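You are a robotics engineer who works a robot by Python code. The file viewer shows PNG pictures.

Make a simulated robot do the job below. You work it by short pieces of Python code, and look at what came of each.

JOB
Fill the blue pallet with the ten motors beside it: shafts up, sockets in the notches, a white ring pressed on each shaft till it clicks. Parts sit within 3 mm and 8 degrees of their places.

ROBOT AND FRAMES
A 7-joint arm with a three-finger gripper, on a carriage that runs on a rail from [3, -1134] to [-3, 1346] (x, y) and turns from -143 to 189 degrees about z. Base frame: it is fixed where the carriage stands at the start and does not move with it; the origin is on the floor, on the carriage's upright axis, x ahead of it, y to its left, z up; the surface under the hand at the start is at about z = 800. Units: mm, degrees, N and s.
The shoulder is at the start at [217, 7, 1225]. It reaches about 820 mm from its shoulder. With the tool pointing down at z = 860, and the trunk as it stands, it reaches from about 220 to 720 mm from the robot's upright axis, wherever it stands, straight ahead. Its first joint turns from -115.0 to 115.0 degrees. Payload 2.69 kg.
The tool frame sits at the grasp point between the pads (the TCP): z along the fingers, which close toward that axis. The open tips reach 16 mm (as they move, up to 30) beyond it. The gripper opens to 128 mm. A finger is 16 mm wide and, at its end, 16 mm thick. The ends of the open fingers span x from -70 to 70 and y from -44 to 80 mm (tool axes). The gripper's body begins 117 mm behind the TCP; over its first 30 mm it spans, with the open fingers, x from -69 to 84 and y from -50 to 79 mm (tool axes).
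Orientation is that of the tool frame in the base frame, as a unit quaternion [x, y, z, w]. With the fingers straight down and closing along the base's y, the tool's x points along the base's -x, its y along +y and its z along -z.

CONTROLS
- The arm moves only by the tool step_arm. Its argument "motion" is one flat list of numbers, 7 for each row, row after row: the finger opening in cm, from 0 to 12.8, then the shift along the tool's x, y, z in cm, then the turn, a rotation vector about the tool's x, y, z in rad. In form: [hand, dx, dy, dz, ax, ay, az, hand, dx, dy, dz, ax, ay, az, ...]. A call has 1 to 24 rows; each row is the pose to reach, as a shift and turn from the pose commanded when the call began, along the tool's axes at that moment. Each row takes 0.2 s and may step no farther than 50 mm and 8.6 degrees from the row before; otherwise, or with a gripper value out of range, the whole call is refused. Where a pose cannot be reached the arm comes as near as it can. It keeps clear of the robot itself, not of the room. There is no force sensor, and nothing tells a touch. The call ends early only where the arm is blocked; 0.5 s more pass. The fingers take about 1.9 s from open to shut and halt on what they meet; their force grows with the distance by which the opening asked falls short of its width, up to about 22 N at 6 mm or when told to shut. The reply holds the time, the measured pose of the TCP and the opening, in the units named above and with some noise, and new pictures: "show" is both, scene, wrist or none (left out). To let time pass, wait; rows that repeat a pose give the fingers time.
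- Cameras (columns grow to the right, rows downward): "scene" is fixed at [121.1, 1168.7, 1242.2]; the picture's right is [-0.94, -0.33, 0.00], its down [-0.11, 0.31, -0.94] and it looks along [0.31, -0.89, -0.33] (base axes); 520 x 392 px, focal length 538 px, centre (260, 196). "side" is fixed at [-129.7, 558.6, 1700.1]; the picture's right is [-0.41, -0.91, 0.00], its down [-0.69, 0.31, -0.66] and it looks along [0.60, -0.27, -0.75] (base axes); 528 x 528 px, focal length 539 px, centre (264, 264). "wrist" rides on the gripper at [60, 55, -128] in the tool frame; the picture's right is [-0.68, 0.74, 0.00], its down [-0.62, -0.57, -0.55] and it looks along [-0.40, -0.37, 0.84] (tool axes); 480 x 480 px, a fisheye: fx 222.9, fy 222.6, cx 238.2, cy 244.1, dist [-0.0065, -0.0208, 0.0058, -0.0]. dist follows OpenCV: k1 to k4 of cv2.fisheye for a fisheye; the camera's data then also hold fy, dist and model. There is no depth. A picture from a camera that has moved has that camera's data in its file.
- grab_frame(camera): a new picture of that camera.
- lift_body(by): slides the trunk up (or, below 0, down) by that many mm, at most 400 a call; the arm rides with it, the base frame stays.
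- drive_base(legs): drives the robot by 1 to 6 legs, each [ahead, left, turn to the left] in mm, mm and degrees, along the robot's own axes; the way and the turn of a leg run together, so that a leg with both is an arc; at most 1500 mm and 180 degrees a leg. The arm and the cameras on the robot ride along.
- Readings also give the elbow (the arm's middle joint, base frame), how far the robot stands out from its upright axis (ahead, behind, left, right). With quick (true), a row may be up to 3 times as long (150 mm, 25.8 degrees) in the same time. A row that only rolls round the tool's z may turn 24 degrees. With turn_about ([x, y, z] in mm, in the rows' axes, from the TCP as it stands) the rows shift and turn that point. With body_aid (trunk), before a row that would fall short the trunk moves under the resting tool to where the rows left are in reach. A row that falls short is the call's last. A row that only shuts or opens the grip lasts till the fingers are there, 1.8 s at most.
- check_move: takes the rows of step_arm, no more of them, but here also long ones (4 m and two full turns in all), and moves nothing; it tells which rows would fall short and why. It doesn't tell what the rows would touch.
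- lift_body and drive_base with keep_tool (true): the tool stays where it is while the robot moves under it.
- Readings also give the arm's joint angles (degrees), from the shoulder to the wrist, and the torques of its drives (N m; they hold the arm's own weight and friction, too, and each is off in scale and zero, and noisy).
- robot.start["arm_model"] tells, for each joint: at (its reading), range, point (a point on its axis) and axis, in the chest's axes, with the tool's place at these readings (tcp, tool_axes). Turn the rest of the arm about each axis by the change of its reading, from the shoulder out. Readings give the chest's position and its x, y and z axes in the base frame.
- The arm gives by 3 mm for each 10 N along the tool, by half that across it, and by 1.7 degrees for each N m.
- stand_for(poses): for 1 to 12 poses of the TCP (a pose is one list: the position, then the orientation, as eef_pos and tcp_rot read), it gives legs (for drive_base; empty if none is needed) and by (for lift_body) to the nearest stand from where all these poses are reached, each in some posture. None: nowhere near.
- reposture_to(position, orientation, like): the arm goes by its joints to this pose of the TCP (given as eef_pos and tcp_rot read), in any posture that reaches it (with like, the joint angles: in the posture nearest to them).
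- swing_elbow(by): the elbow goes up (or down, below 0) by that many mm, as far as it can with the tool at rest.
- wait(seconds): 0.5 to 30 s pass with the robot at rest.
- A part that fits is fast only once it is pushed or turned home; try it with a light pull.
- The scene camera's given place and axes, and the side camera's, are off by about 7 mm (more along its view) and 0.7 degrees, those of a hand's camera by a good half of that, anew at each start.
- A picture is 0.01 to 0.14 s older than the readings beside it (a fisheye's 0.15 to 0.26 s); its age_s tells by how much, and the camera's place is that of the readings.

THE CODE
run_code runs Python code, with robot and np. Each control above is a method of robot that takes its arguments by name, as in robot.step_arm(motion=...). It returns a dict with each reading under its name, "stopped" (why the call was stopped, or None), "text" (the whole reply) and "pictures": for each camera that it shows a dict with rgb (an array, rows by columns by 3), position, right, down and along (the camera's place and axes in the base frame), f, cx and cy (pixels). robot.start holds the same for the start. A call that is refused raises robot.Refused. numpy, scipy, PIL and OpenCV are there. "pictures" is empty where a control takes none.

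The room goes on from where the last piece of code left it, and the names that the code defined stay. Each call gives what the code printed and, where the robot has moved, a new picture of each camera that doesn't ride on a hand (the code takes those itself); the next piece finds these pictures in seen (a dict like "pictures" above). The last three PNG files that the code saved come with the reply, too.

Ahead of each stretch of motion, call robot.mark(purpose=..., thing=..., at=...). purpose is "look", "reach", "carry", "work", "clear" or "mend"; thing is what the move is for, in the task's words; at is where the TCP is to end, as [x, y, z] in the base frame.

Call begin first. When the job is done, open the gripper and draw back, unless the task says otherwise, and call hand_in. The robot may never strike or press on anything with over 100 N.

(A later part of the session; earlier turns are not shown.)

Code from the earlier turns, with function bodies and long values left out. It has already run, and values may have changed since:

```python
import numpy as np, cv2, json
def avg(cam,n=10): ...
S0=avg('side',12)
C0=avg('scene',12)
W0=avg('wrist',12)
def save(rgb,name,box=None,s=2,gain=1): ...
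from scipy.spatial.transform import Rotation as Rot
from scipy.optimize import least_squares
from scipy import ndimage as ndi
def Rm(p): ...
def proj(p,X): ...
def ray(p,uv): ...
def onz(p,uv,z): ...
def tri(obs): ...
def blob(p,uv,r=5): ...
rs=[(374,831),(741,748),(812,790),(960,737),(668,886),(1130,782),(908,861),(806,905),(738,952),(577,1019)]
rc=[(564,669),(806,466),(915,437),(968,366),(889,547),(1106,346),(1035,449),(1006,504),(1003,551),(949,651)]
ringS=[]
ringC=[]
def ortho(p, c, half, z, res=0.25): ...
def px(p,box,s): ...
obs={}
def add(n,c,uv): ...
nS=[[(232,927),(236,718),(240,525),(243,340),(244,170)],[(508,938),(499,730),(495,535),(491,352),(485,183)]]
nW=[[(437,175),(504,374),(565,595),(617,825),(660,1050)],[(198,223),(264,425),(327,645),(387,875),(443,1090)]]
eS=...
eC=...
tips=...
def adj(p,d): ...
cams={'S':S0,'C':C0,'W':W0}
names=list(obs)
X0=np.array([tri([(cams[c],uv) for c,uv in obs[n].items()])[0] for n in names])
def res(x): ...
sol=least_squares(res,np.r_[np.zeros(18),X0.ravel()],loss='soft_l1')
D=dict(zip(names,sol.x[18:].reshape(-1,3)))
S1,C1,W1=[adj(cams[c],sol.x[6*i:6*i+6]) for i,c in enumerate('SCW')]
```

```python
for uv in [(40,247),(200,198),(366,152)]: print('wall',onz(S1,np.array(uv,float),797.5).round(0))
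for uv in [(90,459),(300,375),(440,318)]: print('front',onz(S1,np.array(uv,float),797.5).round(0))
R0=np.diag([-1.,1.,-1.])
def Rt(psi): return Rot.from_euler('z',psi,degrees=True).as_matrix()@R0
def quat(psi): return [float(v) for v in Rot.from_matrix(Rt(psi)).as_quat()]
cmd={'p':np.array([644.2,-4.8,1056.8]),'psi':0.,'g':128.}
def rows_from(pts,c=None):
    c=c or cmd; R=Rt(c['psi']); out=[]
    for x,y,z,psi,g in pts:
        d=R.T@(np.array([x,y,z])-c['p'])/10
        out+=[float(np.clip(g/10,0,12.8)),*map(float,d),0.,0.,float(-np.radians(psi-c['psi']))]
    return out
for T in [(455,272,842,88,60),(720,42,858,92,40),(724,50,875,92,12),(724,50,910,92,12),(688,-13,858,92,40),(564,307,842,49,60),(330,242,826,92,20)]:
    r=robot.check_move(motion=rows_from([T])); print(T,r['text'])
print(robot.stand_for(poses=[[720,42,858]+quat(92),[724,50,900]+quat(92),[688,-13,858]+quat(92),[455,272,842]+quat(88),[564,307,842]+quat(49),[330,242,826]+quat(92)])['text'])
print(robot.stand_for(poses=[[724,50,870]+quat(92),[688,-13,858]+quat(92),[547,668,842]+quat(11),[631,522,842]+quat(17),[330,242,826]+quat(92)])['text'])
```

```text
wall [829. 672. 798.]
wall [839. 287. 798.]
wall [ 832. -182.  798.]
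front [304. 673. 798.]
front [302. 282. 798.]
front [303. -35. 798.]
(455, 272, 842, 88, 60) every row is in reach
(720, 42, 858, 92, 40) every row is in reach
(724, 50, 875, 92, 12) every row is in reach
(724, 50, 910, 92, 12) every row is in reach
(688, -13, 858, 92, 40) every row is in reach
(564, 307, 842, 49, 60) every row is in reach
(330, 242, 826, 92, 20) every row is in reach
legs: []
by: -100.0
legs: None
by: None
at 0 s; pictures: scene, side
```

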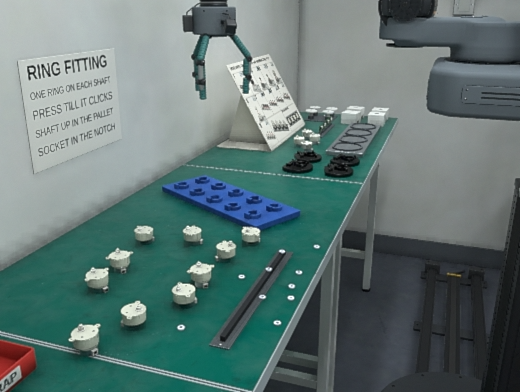

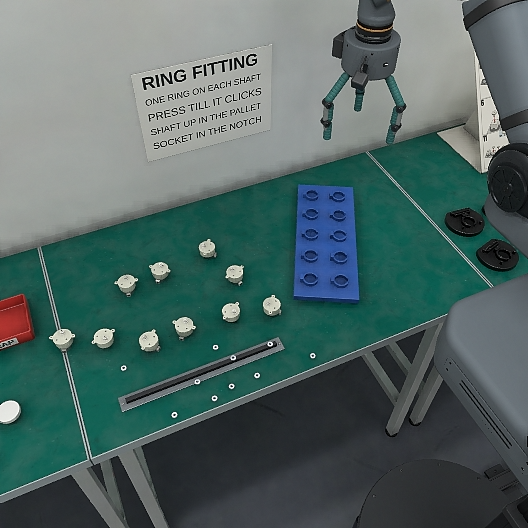

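```python
LOG=[]; VIEWS=[]
def yaw_of(q):
    M=Rot.from_quat(q).as_matrix()@R0.T; return Rot.from_matrix(M).as_euler('zyx',degrees=True)
def brief(r):
    e=np.array(r['eef_pos']); y=yaw_of(r['tcp_rot'])
    LOG.append(dict(cmd=cmd['p'].copy(),psi=cmd['psi'],g=cmd['g'],e=e,q=r['tcp_rot'],gap=r['finger_gap'],j=r['joint angles'],t=r['joint torques'],time=r['time']))
    print('t',r['time'],'pos',e,'err',np.round(e-cmd['p'],1),'yaw',np.round(y,2),'gap',r['finger_gap'],'stop',r['stopped'],'\n   j',r['joint angles'],'tq',r['joint torques'])
def send(pts,show=None,**kw):
    m=rows_from(pts); a=dict(motion=m,**kw)
    if show: a['show']=show
    r=robot.step_arm(**a)
    x,y,z,psi,g=pts[-1]; cmd.update(p=np.array([x,y,z],float),psi=psi,g=g)
    brief(r)
    if r['stopped']: print(r['text'])
    return r
def path(vias,psi=None,g=None,blend=35,vmax=44,wmax=8.2,turn=(0,1),v0=14,v1=10,gfrom=0):
    """rows along a rounded polyline from the commanded pose; yaw turns over the part `turn` of the way"""
    P=[cmd['p'].copy()]+[np.array(v,float) for v in vias]; psi=cmd['psi'] if psi is None else psi; g=cmd['g'] if g is None else g
    Q=[P[0]]
    for i in range(1,len(P)-1):
        a,b=P[i-1]-P[i],P[i+1]-P[i]; la,lb=np.linalg.norm(a),np.linalg.norm(b)
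        A=P[i]+a/la*min(blend,la*.5); B=P[i]+b/lb*min(blend*1.5,lb*.5)
        Q+=[(1-t)**2*A+2*t*(1-t)*P[i]+t*t*B for t in np.linspace(0,1,12)]
    Q.append(P[-1]); Q=np.array(Q); s=np.r_[0,np.cumsum(np.linalg.norm(np.diff(Q,axis=0),axis=1)+1e-9)]; L=s[-1]
    ss=np.linspace(0,L,600); X=np.stack([np.interp(ss,s,Q[:,k]) for k in range(3)],1)
    u=np.clip((ss/L-turn[0])/(turn[1]-turn[0]),0,1); Y=cmd['psi']+(psi-cmd['psi'])*u
    v=np.minimum(vmax,np.minimum(np.sqrt(v0**2+2*16*ss),np.sqrt(v1**2+2*12*(L-ss))))
    dt=np.maximum(np.diff(ss)/v[1:],np.abs(np.diff(Y))/wmax); T=np.r_[0,np.cumsum(dt)]
    n=max(1,int(np.ceil(T[-1]))); tt=np.linspace(0,T[-1],n+1)[1:]
    return [(*[np.interp(t,T,X[:,k]) for k in range(3)],np.interp(t,T,Y),g if np.interp(t,T,ss)>=gfrom else cmd['g']) for t in tt]
def go(vias,**kw):
    pts=path(vias,**kw)
    while len(pts)>24:
        k=min(24,len(pts)//2+1); r=send(pts[:k]); pts=pts[k:]
        if r['stopped']: return r
    return send(pts)
def look(tag,n=6,fixed=False):
    w=avg('wrist',n); L=LOG[-1]
    v=dict(tag=tag,w=w,e=L['e'],q=L['q'],gap=L['gap'],cmd=L['cmd'],psi=L['psi'])
    if fixed: v['S']=avg('side',n)['rgb']; v['C']=avg('scene',n)['rgb']
    VIEWS.append(v); return v
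robot.mark(purpose='reach',thing='motor',at=[455,272,842])
r=robot.lift_body(by=-90); cmd['p'][2]-=90; brief(r); print(r['text'])
v=look('lowered')
r=go([(455.2,271.6,935),(455.2,271.6,900)],psi=88,g=54,turn=(0,.9))
v=look('hover_c',8,True); print(v['w']['position'],v['w']['age_s'])
save(v['w']['rgb'],'w.png',None,2.5)
```

```text
t 1.6 pos [645.   -4.3 968.4] err [0.8 0.5 1.6] yaw [ 0.11 -0.11 -0.11] gap 128.2 stop None 
   j [-2.2, 3.5, 41.0, 82.8, -18.0, 65.8, -19.2] tq [0.42, 0.22, -15.23, -6.03, 0.39, 0.05, 0.27]
time: 1.6
eef_pos: [645.0, -4.3, 968.4]
tcp_rot: [-0.001, 1.0, -0.001, 0.001]
finger_gap: 128.2
joint angles: [-2.2, 3.5, 41.0, 82.8, -18.0, 65.8, -19.2]
joint torques: [0.42, 0.22, -15.23, -6.03, 0.39, 0.05, 0.27]
elbow: [430.1, -0.8, 1350.6]
trunk travel left (down, up): [-772.0, 218.0]
robot x, y, heading: [2.6, 0.5, -0.0]
stands out: [725.0, 219.0, 1556.0, 1345.0]
chest position: [-1.5, -0.4, 1154.6]
chest axes: [[1.0, 0.0, 0.0003], [0.0, 1.0, 0.0], [-0.0003, 0.0, 1.0]]
t 4.6 pos [456.1 272.  900.9] err [0.9 0.4 0.9] yaw [87.89 -0.09  0.24] gap 54.5 stop None 
   j [-19.4, -22.2, 34.7, 117.7, -8.0, 31.9, -54.5] tq [1.19, -0.55, -12.81, -4.42, 0.35, 0.05, 0.19]
[ 399.8  215.1 1027.9] 0.21
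at 5 s; pictures: scene, side, w.png
```

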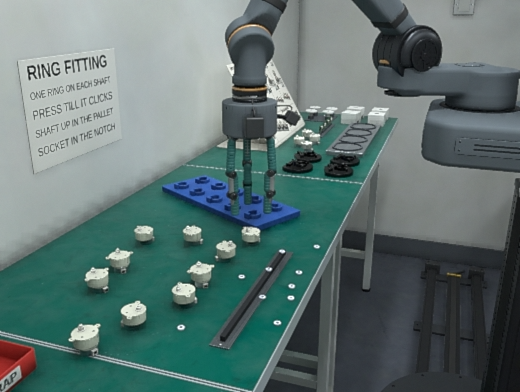

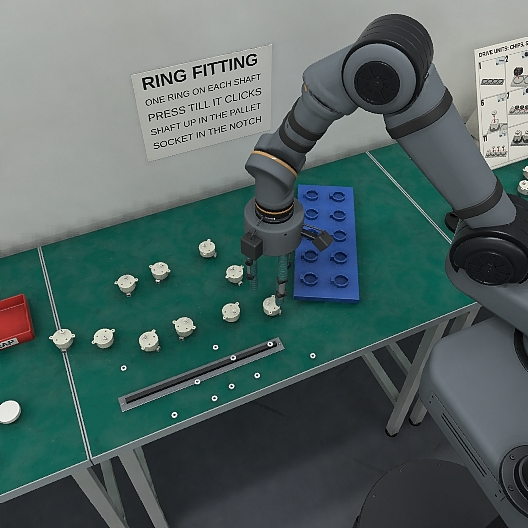

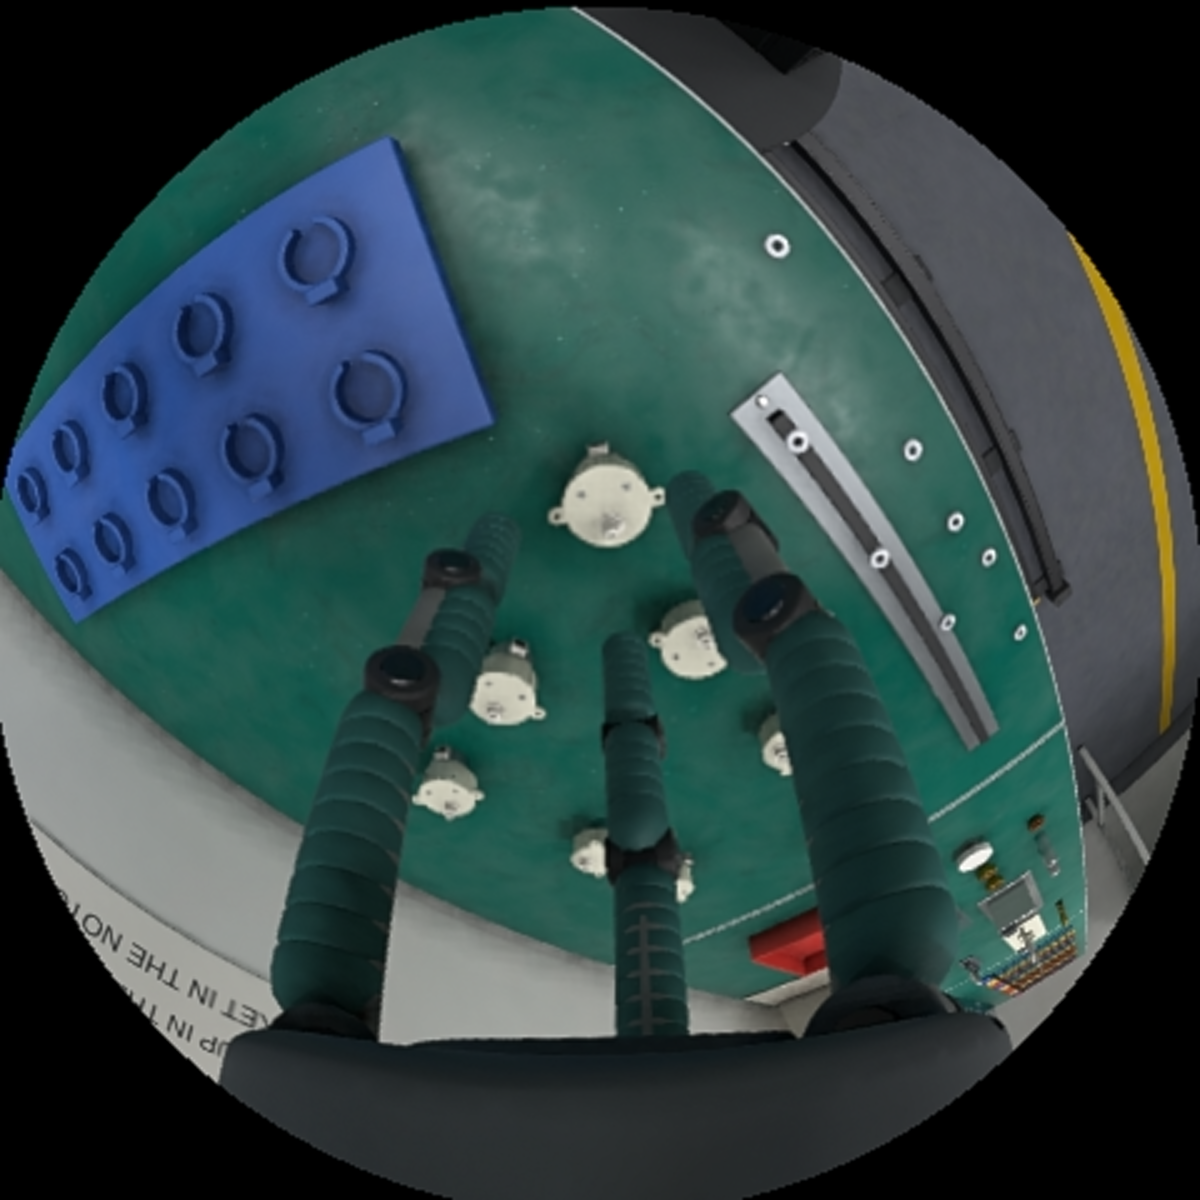

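```python
w=VIEWS[-1]['w']
save(w['rgb'],'a.png',(205,165,280,230),14,1.1)
save(w['rgb'],'b.png',(60,50,205,200),8,1.7)
save(w['rgb'],'c.png',(280,80,420,270),6,1.1)
```

```text
at 5 s; pictures: a.png, b.png, c.png
```

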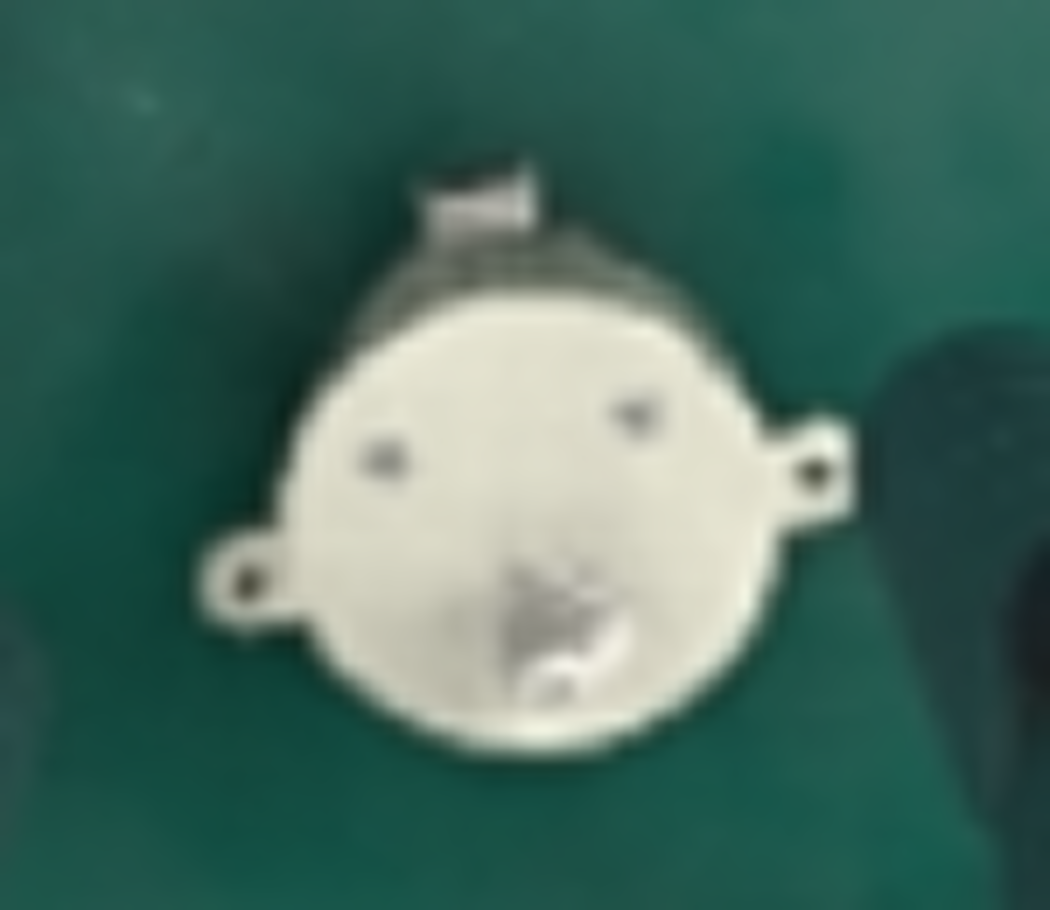

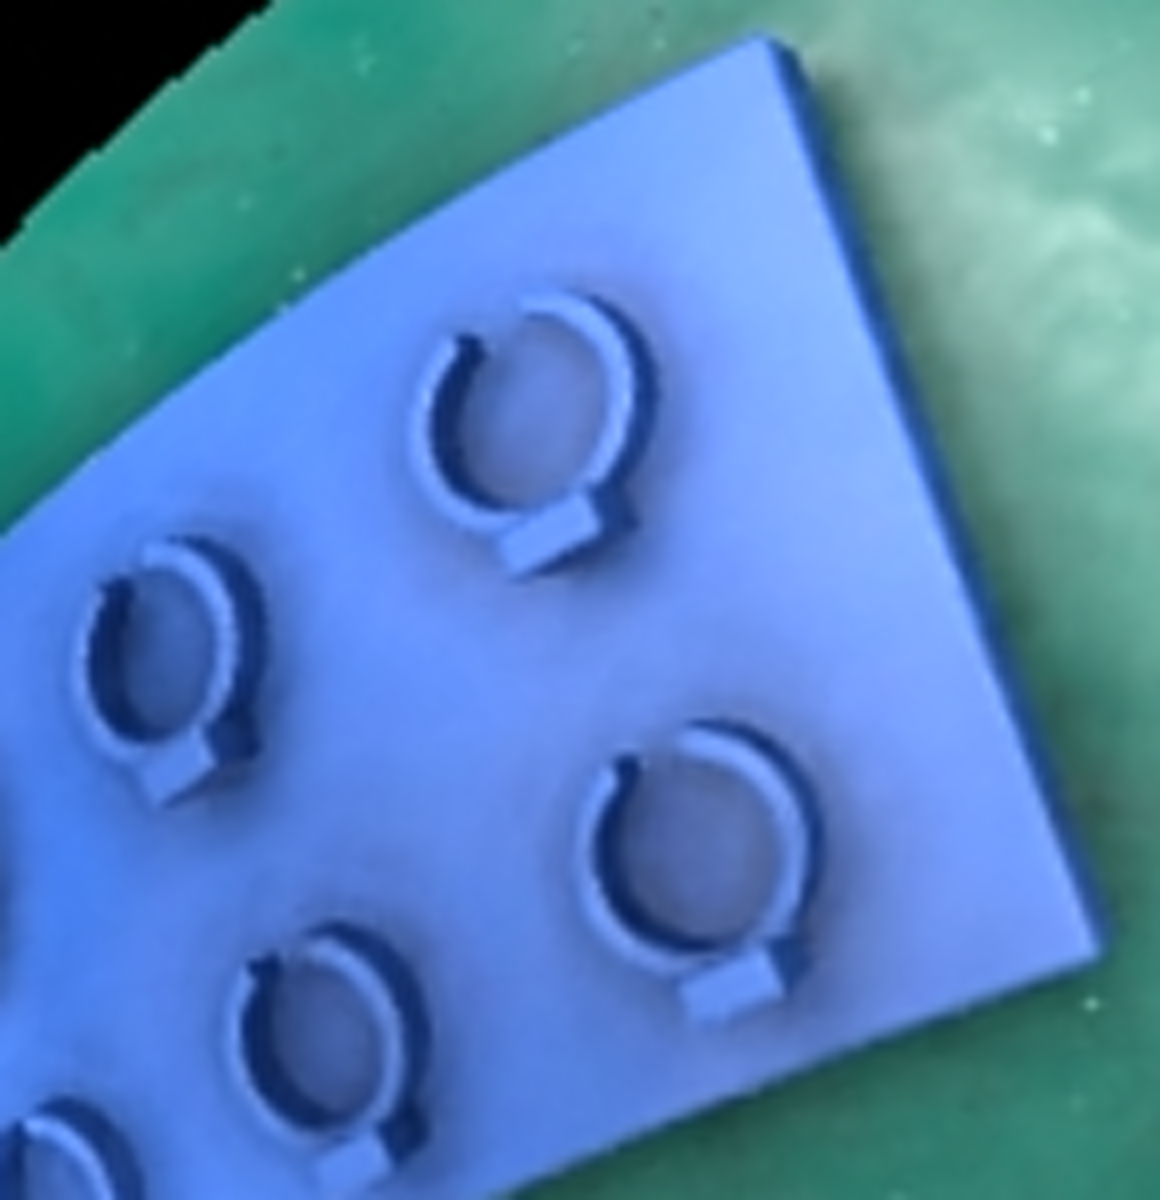

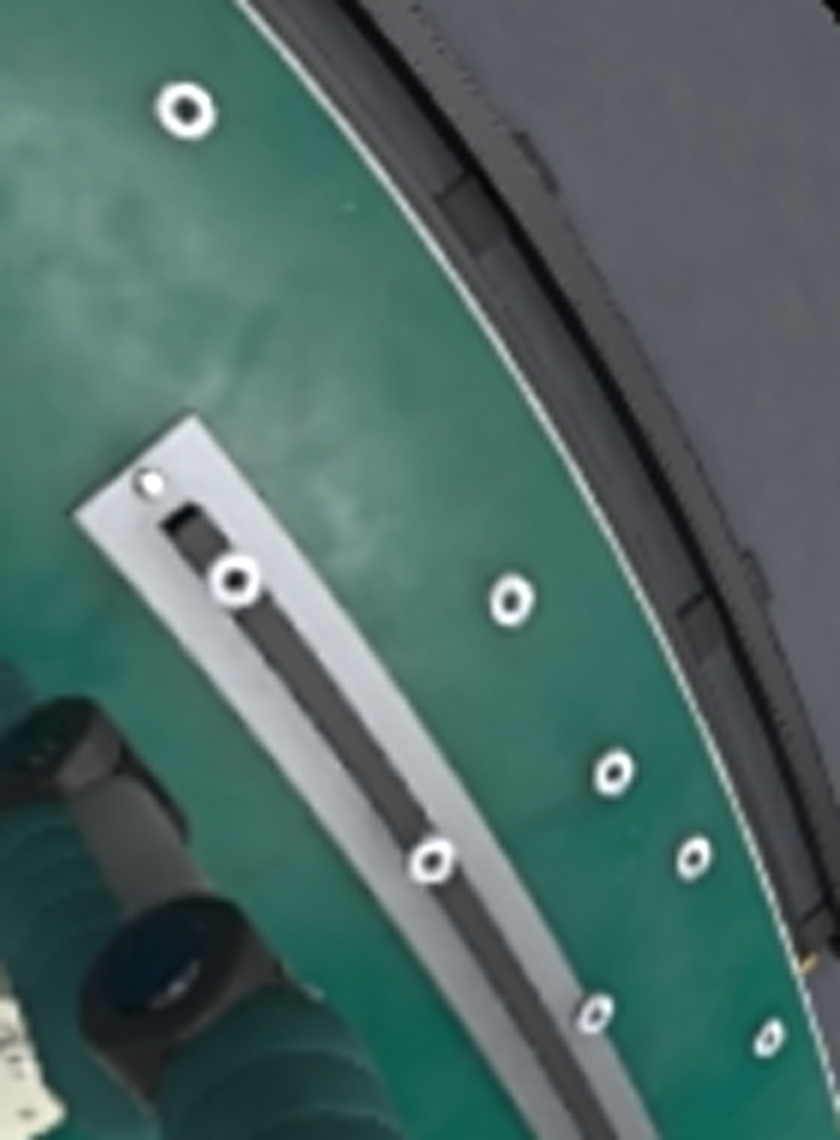

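```python
import time
def rot2(P,c,a):
    a=np.radians(a); d=P[...,:2]-np.asarray(c)[:2]; return d[...,0]*np.cos(a)+d[...,1]*np.sin(a), -d[...,0]*np.sin(a)+d[...,1]*np.cos(a)
def sbox(x,y,hx,hy): return np.maximum(np.abs(x)-hx,np.abs(y)-hy)
class Patch:
    def __init__(s,p,X,rad,ss=2,zr=(0,0)):
        s.p=p; a=np.linspace(0,6.283,24); pts=np.concatenate([np.stack([X[0]+rad*np.cos(a),X[1]+rad*np.sin(a),np.full(24,X[2]+dz)],1) for dz in zr])
        uv=proj(p,pts); lo=np.floor(uv.min(0)).astype(int)-2; hi=np.ceil(uv.max(0)).astype(int)+3
        H,W=p['rgb'].shape[:2]; lo=np.maximum(lo,0); hi=np.minimum(hi,[W,H]); s.lo,s.hi,s.ss=lo,hi,ss
        s.img=np.asarray(p['rgb'][lo[1]:hi[1],lo[0]:hi[0]],float)
        us=lo[0]+(np.arange((hi[0]-lo[0])*ss)+.5)/ss-.5; vs=lo[1]+(np.arange((hi[1]-lo[1])*ss)+.5)/ss-.5
        s.d=ray(p,np.stack(np.meshgrid(us,vs),-1)); s.k=s.d[...,:2]/s.d[...,2:]; s.o=p['position']
        s.mm=np.linalg.norm(np.asarray(X)-s.o)/p['f']/ss
        m=np.zeros(s.img.shape[:2],np.uint8); cv2.fillConvexPoly(m,cv2.convexHull(np.round(uv-lo).astype(np.int32)),1); s.mask=m>0
        if p.get('model')=='fisheye': s.mask&=~ndi.binary_dilation(s.img.sum(2)<18,iterations=2)|(np.hypot(*(np.stack(np.meshgrid(np.arange(lo[0],hi[0]),np.arange(lo[1],hi[1])))-np.array([239,243])[:,None,None]))<225)
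        yy,xx=np.mgrid[:s.img.shape[0],:s.img.shape[1]]; s.xx=xx/xx.max()-.5; s.yy=yy/yy.max()-.5
    def at(s,z): return s.o[:2]+s.k*(z-s.o[2])
    def cov(s,sd): return np.clip(.5-sd/(1.3*s.mm),0,1)
    def dn(s,a,sig=.6):
        a=cv2.GaussianBlur(a.astype(np.float32),(0,0),sig*s.ss); return a.reshape(a.shape[0]//s.ss,s.ss,-1,s.ss).mean((1,3)).astype(float)
    def solve(s,B,full=False):
        A=np.stack([b[s.mask] for b in B],1); y=s.img[s.mask]
        c=np.linalg.solve(A.T@A+1e-4*np.eye(A.shape[1]),A.T@y); r=y-A@c
        if full: return np.stack(B,-1)@c
        return r.ravel()
NEST=dict(ri=12.,ro=15.,gap=5.,b0=14.,b1=21.,bw=6.,h=9.)
def nest_sd(x,y,N):
    r=np.hypot(x,y); ring=np.maximum(N['ri']-r,r-N['ro']); ring=np.maximum(ring,np.minimum(x,N['gap']-np.abs(y)))
    return np.minimum(ring,sbox(x+(N['b0']+N['b1'])/2,y,(N['b1']-N['b0'])/2,N['bw']))
def nest_B(P,X,a,N):
    top=P.cov(nest_sd(*rot2(P.at(X[2]),X,a),N))
    sd=np.min([nest_sd(*rot2(P.at(z),X,a),N) for z in np.linspace(X[2]-N['h'],X[2],9)],0); sil=P.cov(sd)
    x,y=rot2(P.at(X[2]-N['h']),X,a); f=np.maximum(nest_sd(x,y,N),0); r=np.hypot(x,y)+1e-6
    side=np.clip(sil-top,0,1); fl=1-sil; inn=1/(1+np.exp((r-N['ri']-1.5)/1.5)); one=np.ones(P.xx.shape)
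    return [one,P.xx,P.yy]+[P.dn(b) for b in (top,side,side*x/r,side*y/r,side*inn,fl*np.exp(-f/4),fl*inn)]
MOT=dict(R=17.,e=21.,er=3.4,eh=1.3,hb=19.,so=9.)
def mot_sd(x,y,M):
    return np.minimum(np.hypot(x,y)-M['R'],np.hypot(x,np.maximum(np.abs(y)-M['e'],0))-M['er'])
def mot_B(P,X,a,M):
    x,y=rot2(P.at(X[2]),X,a); top=P.cov(mot_sd(x,y,M)); hole=P.cov(np.hypot(x,np.abs(y)-M['e'])-M['eh'])
    sil=P.cov(np.min([np.hypot(*rot2(P.at(z),X,a))-M['R'] for z in np.linspace(X[2]-M['hb'],X[2],9)],0))
    sk=P.cov(np.min([sbox(rot2(P.at(z),X,a)[0]-15,rot2(P.at(z),X,a)[1],6.5,4) for z in np.linspace(X[2]-28,X[2]-M['hb'],5)],0))
    side=np.clip(sil-top,0,1); sk=sk*(1-np.maximum(sil,top)); one=np.ones(P.xx.shape)
    sh=P.cov(np.min([np.hypot(rot2(P.at(z),X,a)[0]+M['so'],rot2(P.at(z),X,a)[1])-3.5 for z in np.linspace(X[2],X[2]+5,4)],0))
    riv=P.cov(np.hypot(x-6,np.abs(y)-9.3)-1.3)
    return [one,P.xx,P.yy]+[P.dn(b) for b in (top,top*x/17,top*y/17,hole,side,side*x/17,side*y/17,sk,sh,riv)]
RING=dict(ro=5.,ri=2.,h=2.)
def ring_B(P,X,G):
    def sd(z):
        r=np.linalg.norm(P.at(z)-np.asarray(X)[:2],axis=-1); return np.maximum(r-G['ro'],G['ri']-r),r
    s1,r1=sd(X[2]); top=P.cov(s1); sil=P.cov(np.min([sd(z)[0] for z in np.linspace(X[2]-G['h'],X[2],4)],0)); one=np.ones(P.xx.shape)
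    r0=sd(X[2]-G['h'])[1]
    return [one,P.xx,P.yy]+[P.dn(b) for b in (top,np.clip(sil-top,0,1),(1-sil)*(r1<3.5),(1-sil)*np.exp(-np.abs(r0-G['ro'])/1.5))]
def lsq(f,x0,step,fs=12,n=25):
    x0=np.array(x0,float); step=np.broadcast_to(step,x0.shape)
    def J(x): return np.stack([(f(x+step[i]*e)-f(x-step[i]*e))/(2*step[i]) for i,e in enumerate(np.eye(len(x)))],1)
    return least_squares(f,x0,jac=J,loss='soft_l1',f_scale=fs,max_nfev=n,x_scale=step,xtol=1e-6,ftol=1e-5)
# hand-eye
_w=robot.start['pictures']['wrist']
def toolpose(e,q): return np.array(e,float),Rot.from_quat(q).as_matrix()
hp=[];hR=[]
VIEWS.insert(0,dict(tag='start',w=W0,e=np.array(robot.start['eef_pos']),q=robot.start['tcp_rot'],gap=128.2,cmd=np.array([644.2,-4.8,1056.8]),psi=0.)) if VIEWS[0]['tag']!='start' else None
for v in VIEWS:
    e,R=toolpose(v['e'],v['q']); hp.append(R.T@(v['w']['position']-e)); hR.append(Rm(v['w'])@R); print(hp[-1].round(2),hR[-1].round(4).ravel())
w=adj(VIEWS[2]['w'],np.r_[Rt(88)@R0@np.array([-3.08,.15,1.59]),0,0,0])
outs=[]
def showfit(P,B,s=6):
    a=np.concatenate([P.img,P.solve(B,True),128+2*(P.img-P.solve(B,True))*P.mask[...,None]],1)
    return cv2.resize(a.astype(np.float32),None,fx=s,fy=s,interpolation=cv2.INTER_CUBIC)
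def stack(ims,name,gain=1):
    W=max(i.shape[1] for i in ims); save(np.concatenate([np.pad(i,((0,4),(0,W-i.shape[1]),(0,0))) for i in ims],0),name,None,1,gain)
t0=time.time()
for n in ['n00','n10','n01']:
    X=D[n]; P=Patch(w,X,25,zr=(0,-9)); ks=list(NEST)
    f=lambda x:P.solve(nest_B(P,(x[0],x[1],X[2]),x[2],dict(zip(ks,x[3:]))))
    s=lsq(f,[X[0],X[1],-118]+[NEST[k] for k in ks],[.15,.15,.5]+[.15]*7,fs=6); print(n,(s.x[:2]-X[:2]).round(2),s.x[2].round(1),dict(zip(ks,s.x[3:].round(2))),s.fun.std())
    outs.append(showfit(P,nest_B(P,(s.x[0],s.x[1],X[2]),s.x[2],dict(zip(ks,s.x[3:])))))
X=(D['mc0']+D['mc1'])/2; P=Patch(w,X,26,zr=(0,-10)); ks=['R','e','er','eh','hb']
f=lambda x:P.solve(mot_B(P,(x[0],x[1],X[2]),x[2],{**MOT,**dict(zip(ks,x[3:]))}))
s=lsq(f,[X[0],X[1],-122]+[MOT[k] for k in ks],[.15,.15,.5]+[.15]*5); print((s.x[:2]-X[:2]).round(2),s.x[2],dict(zip(ks,s.x[3:].round(2))),s.fun.std())
outs.append(showfit(P,mot_B(P,(s.x[0],s.x[1],X[2]),s.x[2],{**MOT,**dict(zip(ks,s.x[3:]))})))
for n in ['r5','r6','r7']:
    X=D[n]; P=Patch(w,X,10,ss=4); ks=list(RING)
    f=lambda x:P.solve(ring_B(P,(x[0],x[1],X[2]),dict(zip(ks,x[2:]))))
    s=lsq(f,[X[0],X[1]]+[RING[k] for k in ks],.1); print(n,(s.x[:2]-X[:2]).round(2),dict(zip(ks,s.x[2:].round(2))),s.fun.std())
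stack(outs,'a.png'); print(time.time()-t0)
```

```text
[  58.03   55.26 -128.13] [-0.6779  0.7352  0.0024 -0.6161 -0.5664 -0.5474 -0.4011 -0.3725  0.8369]
[  58.33   55.86 -127.03] [-6.776e-01  7.354e-01 -1.000e-04 -6.158e-01 -5.674e-01 -5.467e-01
 -4.021e-01 -3.704e-01  8.374e-01]
[  58.39   54.   -127.32] [-6.766e-01  7.363e-01 -3.000e-04 -6.160e-01 -5.663e-01 -5.477e-01
 -4.034e-01 -3.704e-01  8.367e-01]
n00 [0.31 6.83] -6133.0 {'ri': np.float64(13.02), 'ro': np.float64(12.6), 'gap': np.float64(-6.72), 'b0': np.float64(528.24), 'b1': np.float64(16.55), 'bw': np.float64(6.04), 'h': np.float64(10.04)} 7.956984016294172
n10 [3.58 2.3 ] -117.0 {'ri': np.float64(13.04), 'ro': np.float64(14.7), 'gap': np.float64(6.38), 'b0': np.float64(17.11), 'b1': np.float64(17.66), 'bw': np.float64(5.23), 'h': np.float64(16.6)} 9.675048853657659
n01 [0.11 6.74] -110.9 {'ri': np.float64(12.66), 'ro': np.float64(12.8), 'gap': np.float64(6.53), 'b0': np.float64(-553.17), 'b1': np.float64(9.28), 'bw': np.float64(-33.61), 'h': np.float64(9.12)} 7.378383301585123
[0.76 3.99] -122.88598101868998 {'R': np.float64(17.67), 'e': np.float64(20.23), 'er': np.float64(3.44), 'eh': np.float64(1.36), 'hb': np.float64(11.68)} 12.147715457580901
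r5 [1.62 4.  ] {'ro': np.float64(5.04), 'ri': np.float64(2.43), 'h': np.float64(0.5)} 5.323307961340058
r6 [-0.11  7.57] {'ro': np.float64(3.7), 'ri': np.float64(7.56), 'h': np.float64(5.67)} 14.399437632761899
r7 [1.01 3.89] {'ro': np.float64(5.15), 'ri': np.float64(2.36), 'h': np.float64(0.22)} 5.628876592297786
26.680591583251953
at 5 s; pictures: a.png
```

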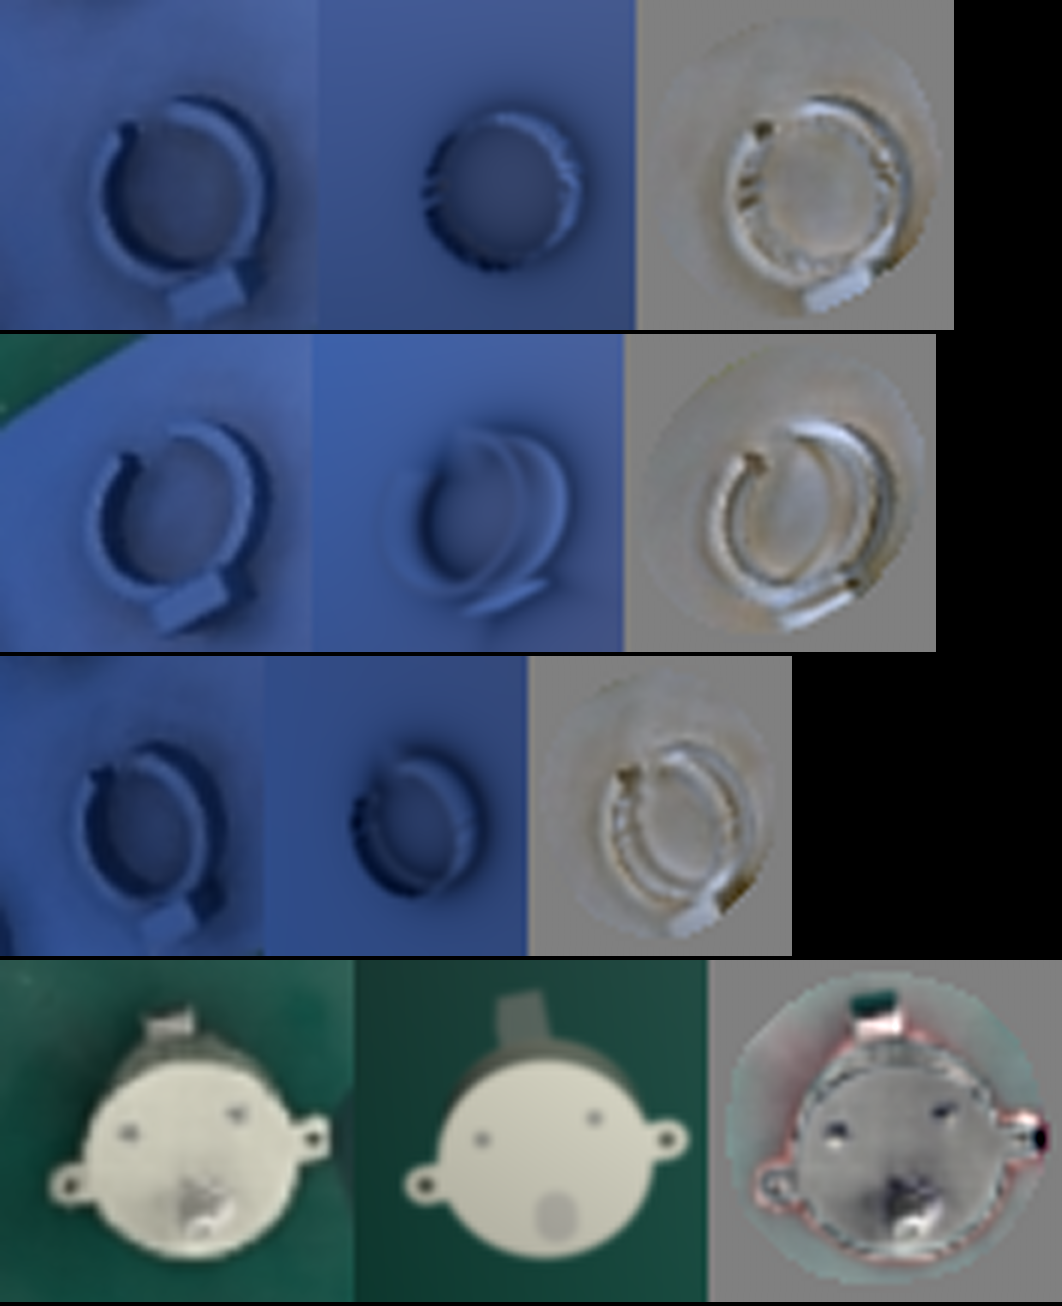

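```python
for v in VIEWS: print(v['tag'],v['w']['position'].round(2),v['e'],v['cmd'],(v['w']['position']-Rt(v['psi'])@np.array([58.3,55,-127.5])-v['cmd']).round(2),Rm(v['w']).round(4).ravel())
for n in obs:
    if 'W' in obs[n]: obs[n][0]=obs[n].pop('W')
for n,p in dict(pNR=(765,35),pNL=(1100,950),n10=(522,412),n00=(692,852),n11=(154,651),n01=(315,1043)).items(): add(n,2,px(p,(60,50),8))
for n,p in dict(r5=(185,110),r6=(511,600),r7=(614,772),r8=(693,858),r9=(768,1039),r3=(235,580),r2=(432,861),r4=(595,1014)).items(): add(n,2,px(p,(280,80),6))
for n,p in dict(mc0=(248,583),mc1=(815,471)).items(): add(n,2,px(p,(205,165),14))
for n,p in dict(pFL=(77,622),md0=(657,640),mb1=(540,714),ma0=(416,797),ma1=(479,796)).items(): add(n,2,px(p,(0,0),2.5))
HR=np.mean(hR,0); U,_,Vt=np.linalg.svd(HR); HR=U@Vt; HP=np.array([58.3,55,-127.5])
def toolof(w):
    R=HR.T@Rm(w); return w['position']-R@HP if False else (w['position']-R.T@HP,R.T)
def wcam(w,he,dv=None):
    e,R=toolof(w); q=adj(w,np.r_[R@he[:3],R@he[3:6]])
    return q if dv is None else adj(q,dv)
def BA(vids,x0=None):
    names=list(obs); nv=len(vids)
    def cams_(x):
        cc={'S':adj(S0,x[:6]),'C':adj(C0,x[6:12])}
        for i,k in enumerate(vids): cc[k]=wcam(VIEWS[k]['w'],x[12:18],x[18+6*i:24+6*i])
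        return cc
    idx={c:([i for i,n in enumerate(names) if c in obs[n]]) for c in ['S','C']+vids}
    UV={c:np.array([obs[names[i]][c] for i in idx[c]]).reshape(-1,2) for c in idx}
    SG={c:np.array([SIG.get((names[i],c),0.15 if names[i][0]=='r' else .35) for i in idx[c]])[:,None] for c in idx}
    def res(x):
        cc=cams_(x); X=x[18+6*nv:].reshape(-1,3); r=[((proj(cc[c],X[idx[c]])-UV[c])/SG[c]).ravel() for c in idx]
        for grp in [[f'r{i}' for i in (0,1,5,6,7,8,9)],[n for n in names if n[0]=='p'],[n for n in names if n[0]=='n'],[n for n in names if n[0]=='m']]:
            z=X[[names.index(n) for n in grp],2]; r.append((z-z.mean())/0.1)
        for t,(Xt,a,b) in tips.items():
            r.append((proj(cc['S'],Xt)-px(a,(305,10),8))/0.7)
            if b: r.append((proj(cc['C'],Xt)-px(b,(170,0),10))/0.7)
        r.append(x[:18+6*nv]/np.array([5,5,5,.45,.45,.45]*2+[3,3,3,.3,.3,.3]+[.3,.3,.3,.05,.05,.05]*nv))
        return np.concatenate(r)
    s=least_squares(res,np.r_[np.zeros(18+6*nv),np.array([D[n] for n in names]).ravel()],loss='soft_l1')
    C=np.linalg.inv(s.jac.T@s.jac); print(s.x[:18+6*nv].reshape(-1,6).round(2),'\nsd he',np.sqrt(np.diag(C))[12:18].round(2),'rms',s.fun.std())
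    return s.x[12:18],cams_(s.x),dict(zip(names,s.x[18+6*nv:].reshape(-1,3)))
SIG={}
HE,CC,D=BA([0,2])
for n in D: print(n,D[n].round(1),end='; ')
```

```text
start [ 585.9   50.2 1184.8] [ 644.3   -5.2 1056.9] [ 644.2   -4.8 1056.8] [-0.  -0.   0.5] [ 0.6764  0.7365 -0.0025  0.6162 -0.564   0.5498  0.4035 -0.3734 -0.8353]
lowered [ 586.3   51.7 1095.2] [645.   -4.3 968.4] [644.2  -4.8 966.8] [0.4 1.5 0.9] [ 6.761e-01  7.368e-01 -1.000e-04  6.158e-01 -5.651e-01  5.490e-01
  4.045e-01 -3.712e-01 -8.358e-01]
hover_c [ 399.8  215.1 1027.9] [456.1 272.  900.9] [455.2 271.6 900. ] [ 1.6  -0.15  0.4 ] [-0.7109  0.7032  0.0022  0.5877  0.5924  0.5511  0.3862  0.3931 -0.8345]
[[-1.150e+00 -4.000e-02 -3.820e+00 -1.100e-01  3.800e-01  1.000e-02]
 [-2.490e+00  1.582e+01  2.110e+00  1.300e-01  1.700e-01 -3.200e-01]
 [ 3.000e+00  3.710e+00 -4.460e+00  1.400e-01  3.900e-01  2.500e-01]
 [ 4.000e-02  1.000e-02 -9.000e-02 -0.000e+00 -1.000e-02  0.000e+00]
 [-2.000e-02 -6.000e-02  1.200e-01 -2.000e-02 -0.000e+00 -1.000e-02]] 
sd he [1.15 0.89 1.16 0.12 0.12 0.16] rms 0.6033169404324906
r0 [449.2 583.9 799.5]; r1 [421.6 409.5 799.5]; r2 [378.9 389.4 811.7]; r3 [378.  313.  811.5]; r4 [363.7 467.3 802.8]; r5 [327.7 245.6 799.5]; r6 [332.2 360.5 799.5]; r7 [330.6 412.5 799.5]; r8 [321.2 449.7 799.5]; r9 [320.3 525.8 799.5]; pFL [772.9  53.9 812.7]; pFR [709.  -65.8 812.7]; pNL [463.5 219.9 812.7]; pNR [400.1 101.9 812.7]; n00 [485.5 170.3 821.3]; n01 [544.  138.8 821.3]; n02 [601.8 107.4 821.3]; n03 [660.1  75.8 821.3]; n04 [719.2  44.1 821.3]; n10 [455.1 114.  821.3]; n11 [513.7  82.4 821.3]; n12 [571.7  51.  821.3]; n13 [629.9  18.9 821.3]; n14 [687.4 -11.7 821.3]; ma0 [672.8 327.7 825.8]; ma1 [636.6 350.8 825.9]; mb0 [570.1 290.8 825.9]; mb1 [556.9 330.9 825.9]; mc0 [471.5 263.6 825.9];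 mc1 [436.3 285.9 825.9]; md0 [483.6 337.9 825.9]; md1 [462.8 373.4 825.9]; me0 [464.4 435.8 825.9]; me1 [492.5 467.6 825.9]; mf0 [488.9 509.6 825.9]; mf1 [459.1 539.3 825.9]; mg0 [622.4 436.1 825.9]; mg1 [649.8 468.7 825.9]; mh0 [626.2 505.3 825.9]; mh1 [636.1 546.6 825.9]; mi0 [521.4 580.8 825.9]; mi1 [510.4 621.6 825.9]; mj0 [539.9 652.9 825.9]; mj1 [554.1 693.2 825.9];
at 5 s; pictures: none, as the robot has not moved
```

```python
r=robot.wait(seconds=0.5); brief(r); p=robot.grab_frame(camera='wrist')['pictures']['wrist']; print(p['position'],p['right'],p['along'],VIEWS[2]['w']['position'])
w=CC[2]; outs=[]; t0=time.time()
NEST.update(ri=12.5,ro=15.5,b0=14.5,b1=21.5,h=8.5)
for n in ['n00','n10','n01']:
    X=D[n]; P=Patch(w,X,25,zr=(0,-9)); ks=list(NEST)
    f=lambda x:P.solve(nest_B(P,(x[0],x[1],X[2]),x[2],dict(zip(ks,x[3:]))))
    s=lsq(f,[X[0],X[1],-118]+[NEST[k] for k in ks],[.15,.15,.5]+[.15]*7,fs=6,n=12); print(n,(s.x[:2]-X[:2]).round(2),s.x[2].round(1),ks,s.x[3:].round(2),s.fun.std())
    outs.append(showfit(P,nest_B(P,(s.x[0],s.x[1],X[2]),s.x[2],dict(zip(ks,s.x[3:])))))
X=(D['mc0']+D['mc1'])/2; P=Patch(w,X,26,zr=(0,-10)); ks=['R','e','er','eh','hb']
f=lambda x:P.solve(mot_B(P,(x[0],x[1],X[2]),x[2],{**MOT,**dict(zip(ks,x[3:]))}))
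s=lsq(f,[X[0],X[1],-122]+[MOT[k] for k in ks],[.15,.15,.5]+[.15]*5,n=12); print(X,(s.x[:2]-X[:2]).round(2),s.x[2],ks,s.x[3:].round(2),s.fun.std())
for n in ['r5','r6','r7']:
    X=D[n]; P=Patch(w,X,10,ss=4); ks=list(RING)
    f=lambda x:P.solve(ring_B(P,(x[0],x[1],X[2]),dict(zip(ks,x[2:]))))
    s=lsq(f,[X[0],X[1]]+[RING[k] for k in ks],.1); print(n,(s.x[:2]-X[:2]).round(2),ks,s.x[2:].round(2),s.fun.std())
    outs.append(showfit(P,ring_B(P,(s.x[0],s.x[1],X[2]),dict(zip(ks,s.x[2:]))),8))
stack(outs,'a.png',1.3); print(time.time()-t0)
save(VIEWS[2]['C'],'b.png',(215,160,290,250),12,1.1)
```

```text
t 5.1 pos [456.1 271.7 901.3] err [0.9 0.1 1.3] yaw [87.73 -0.09  0.24] gap 54.5 stop None 
   j [-19.3, -22.2, 34.6, 117.8, -7.9, 31.8, -54.6] tq [0.74, -0.07, -12.72, -4.64, 0.27, 0.2, 0.2]
[ 399.7  214.7 1028.2] [-0.7105  0.7037  0.003 ] [ 0.3868  0.394  -0.8338] [ 399.8  215.1 1027.9]
n00 [0.7 0.3] -119.7 ['ri', 'ro', 'gap', 'b0', 'b1', 'bw', 'h'] [13.3  16.24  5.39 15.47 21.86  6.07  7.95] 4.970085323427401
n10 [ 0.37 -0.06] -120.6 ['ri', 'ro', 'gap', 'b0', 'b1', 'bw', 'h'] [13.17 16.09  5.75 15.62 20.79  6.72  8.34] 5.132142555192847
n01 [0.87 0.06] -121.9 ['ri', 'ro', 'gap', 'b0', 'b1', 'bw', 'h'] [13.21 16.02  5.92 15.89 21.94  5.92  8.03] 4.898638943596836
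[453.8711272  274.73723265 825.85678655] [-0.    0.13] -123.02000921166471 ['R', 'e', 'er', 'eh', 'hb'] [17.89 20.53  3.49  1.38 12.17] 11.942310823987027
r5 [-0.22  0.13] ['ro', 'ri', 'h'] [5.11 2.45 0.39] 5.55957170723948
r6 [0.03 0.2 ] ['ro', 'ri', 'h'] [5.2  2.4  0.07] 7.032611521594402
r7 [-0.09  0.3 ] ['ro', 'ri', 'h'] [5.2  2.36 0.05] 5.603630215074079
16.117338180541992
at 5 s; pictures: scene, side, a.png, b.png
```

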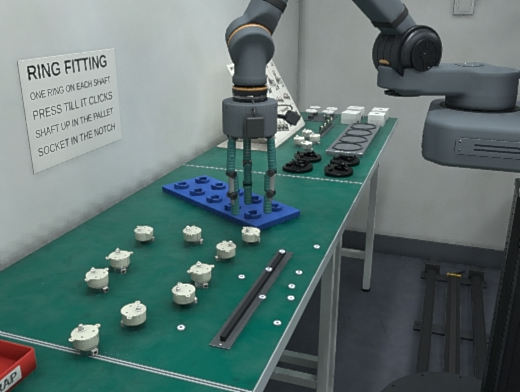

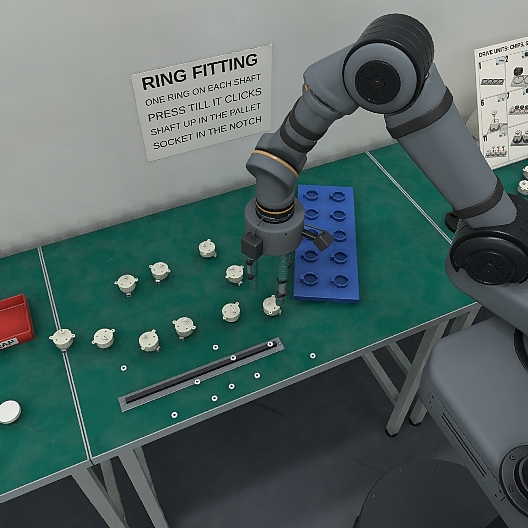

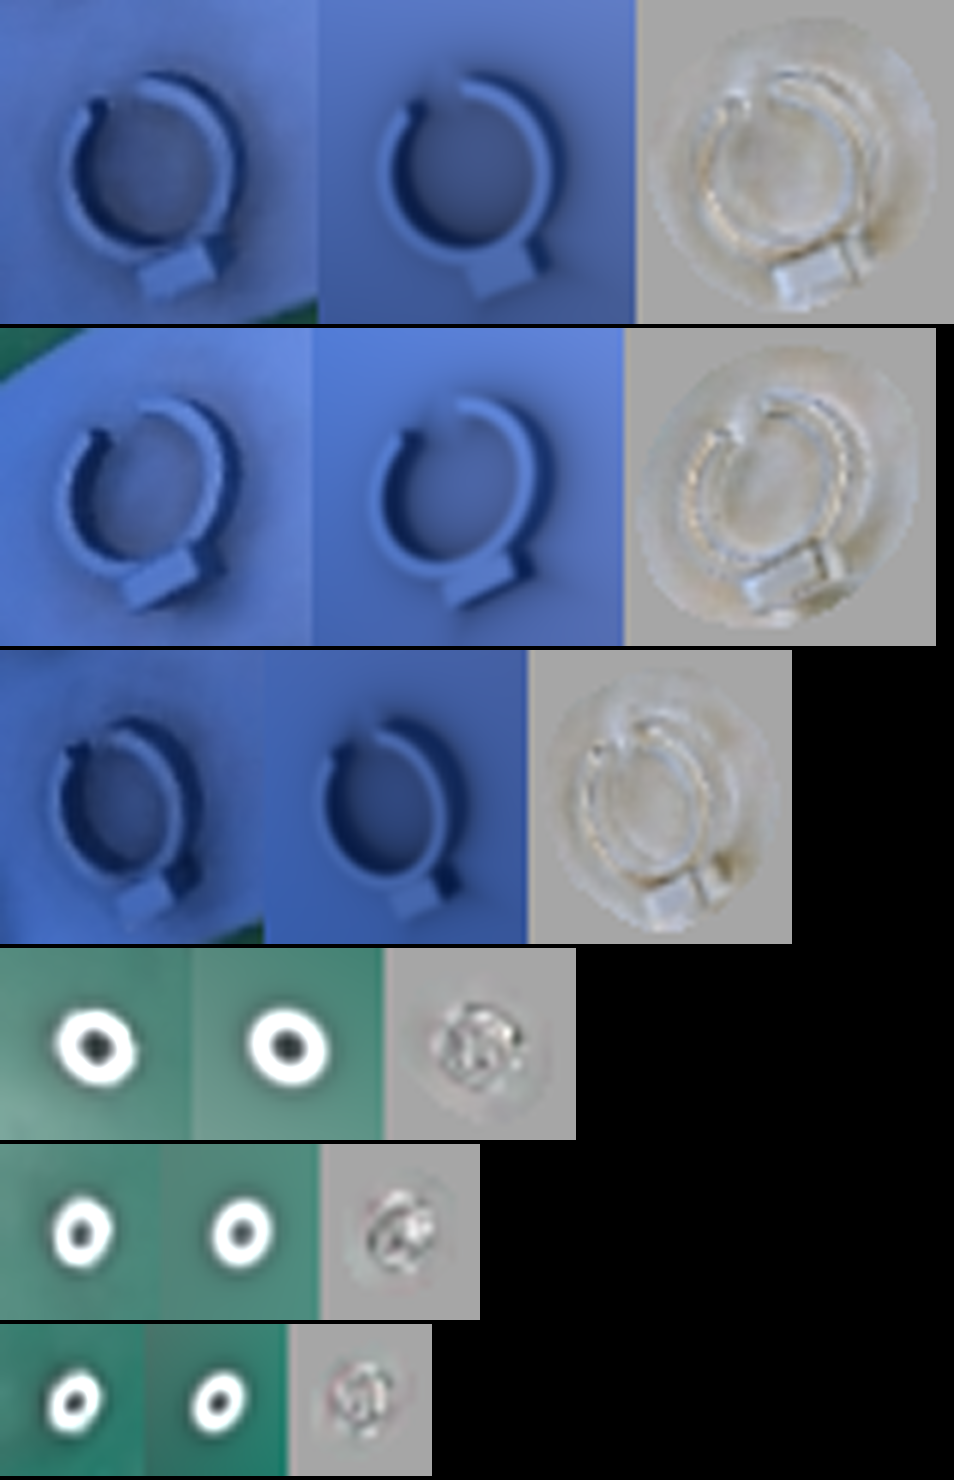

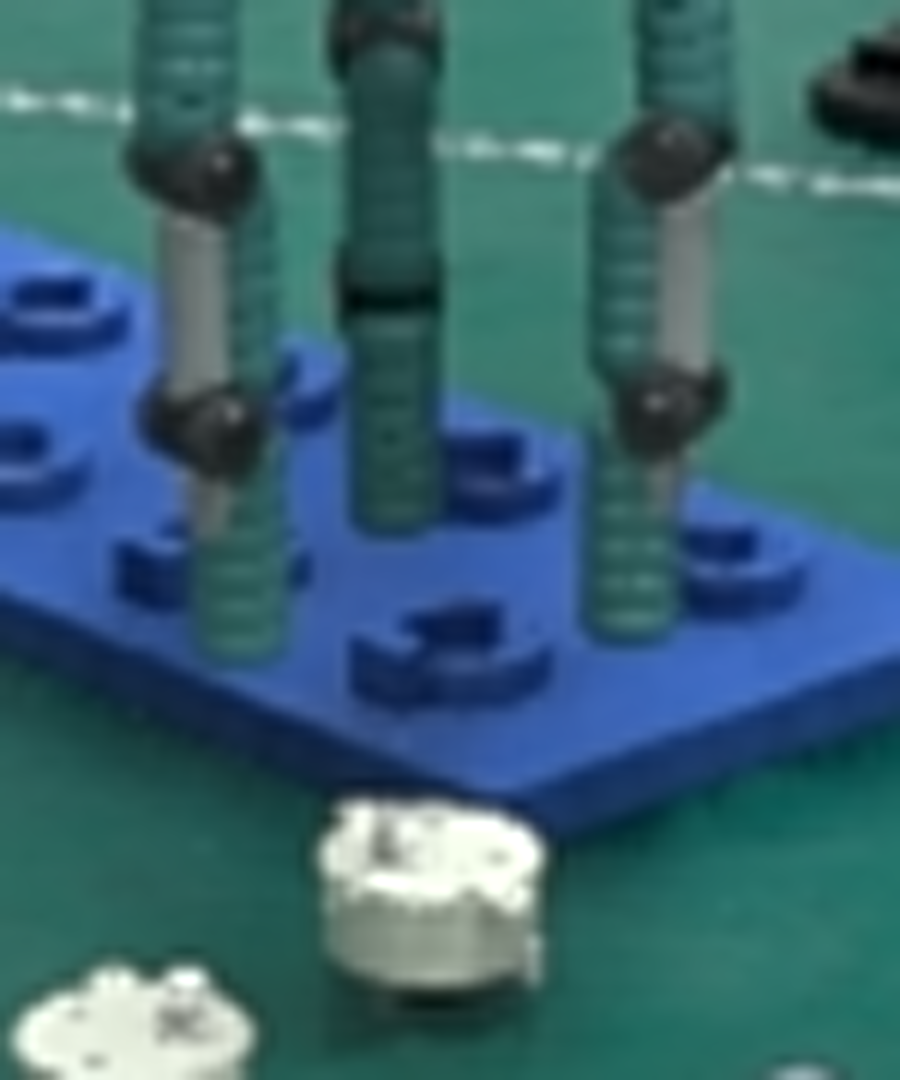

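```python
OFF=np.array([0.9,0.2,0.8])
T=np.array([453.9,274.9,843])-OFF
pts=path([(T[0],T[1],880),T],psi=87.1,turn=(0,.4),blend=8)
r=send(pts+[(*T,87.1,28)])
v=look('grip_c',8,True)
save(v['w']['rgb'],'a.png',(170,170,310,310),7,1.2)
save(v['C'],'b.png',(215,190,290,260),12,1.1)
```

```text
t 7.4 pos [453.3 276.5 843.7] err [0.3 1.8 1.5] yaw [87.32  0.   -0.  ] gap 34.0 stop None 
   j [-19.6, -22.6, 44.6, 117.6, -4.8, 20.5, -50.6] tq [0.69, 0.0, -13.25, -3.59, 0.29, 0.15, 0.17]
at 7 s; pictures: scene, side, a.png, b.png
```

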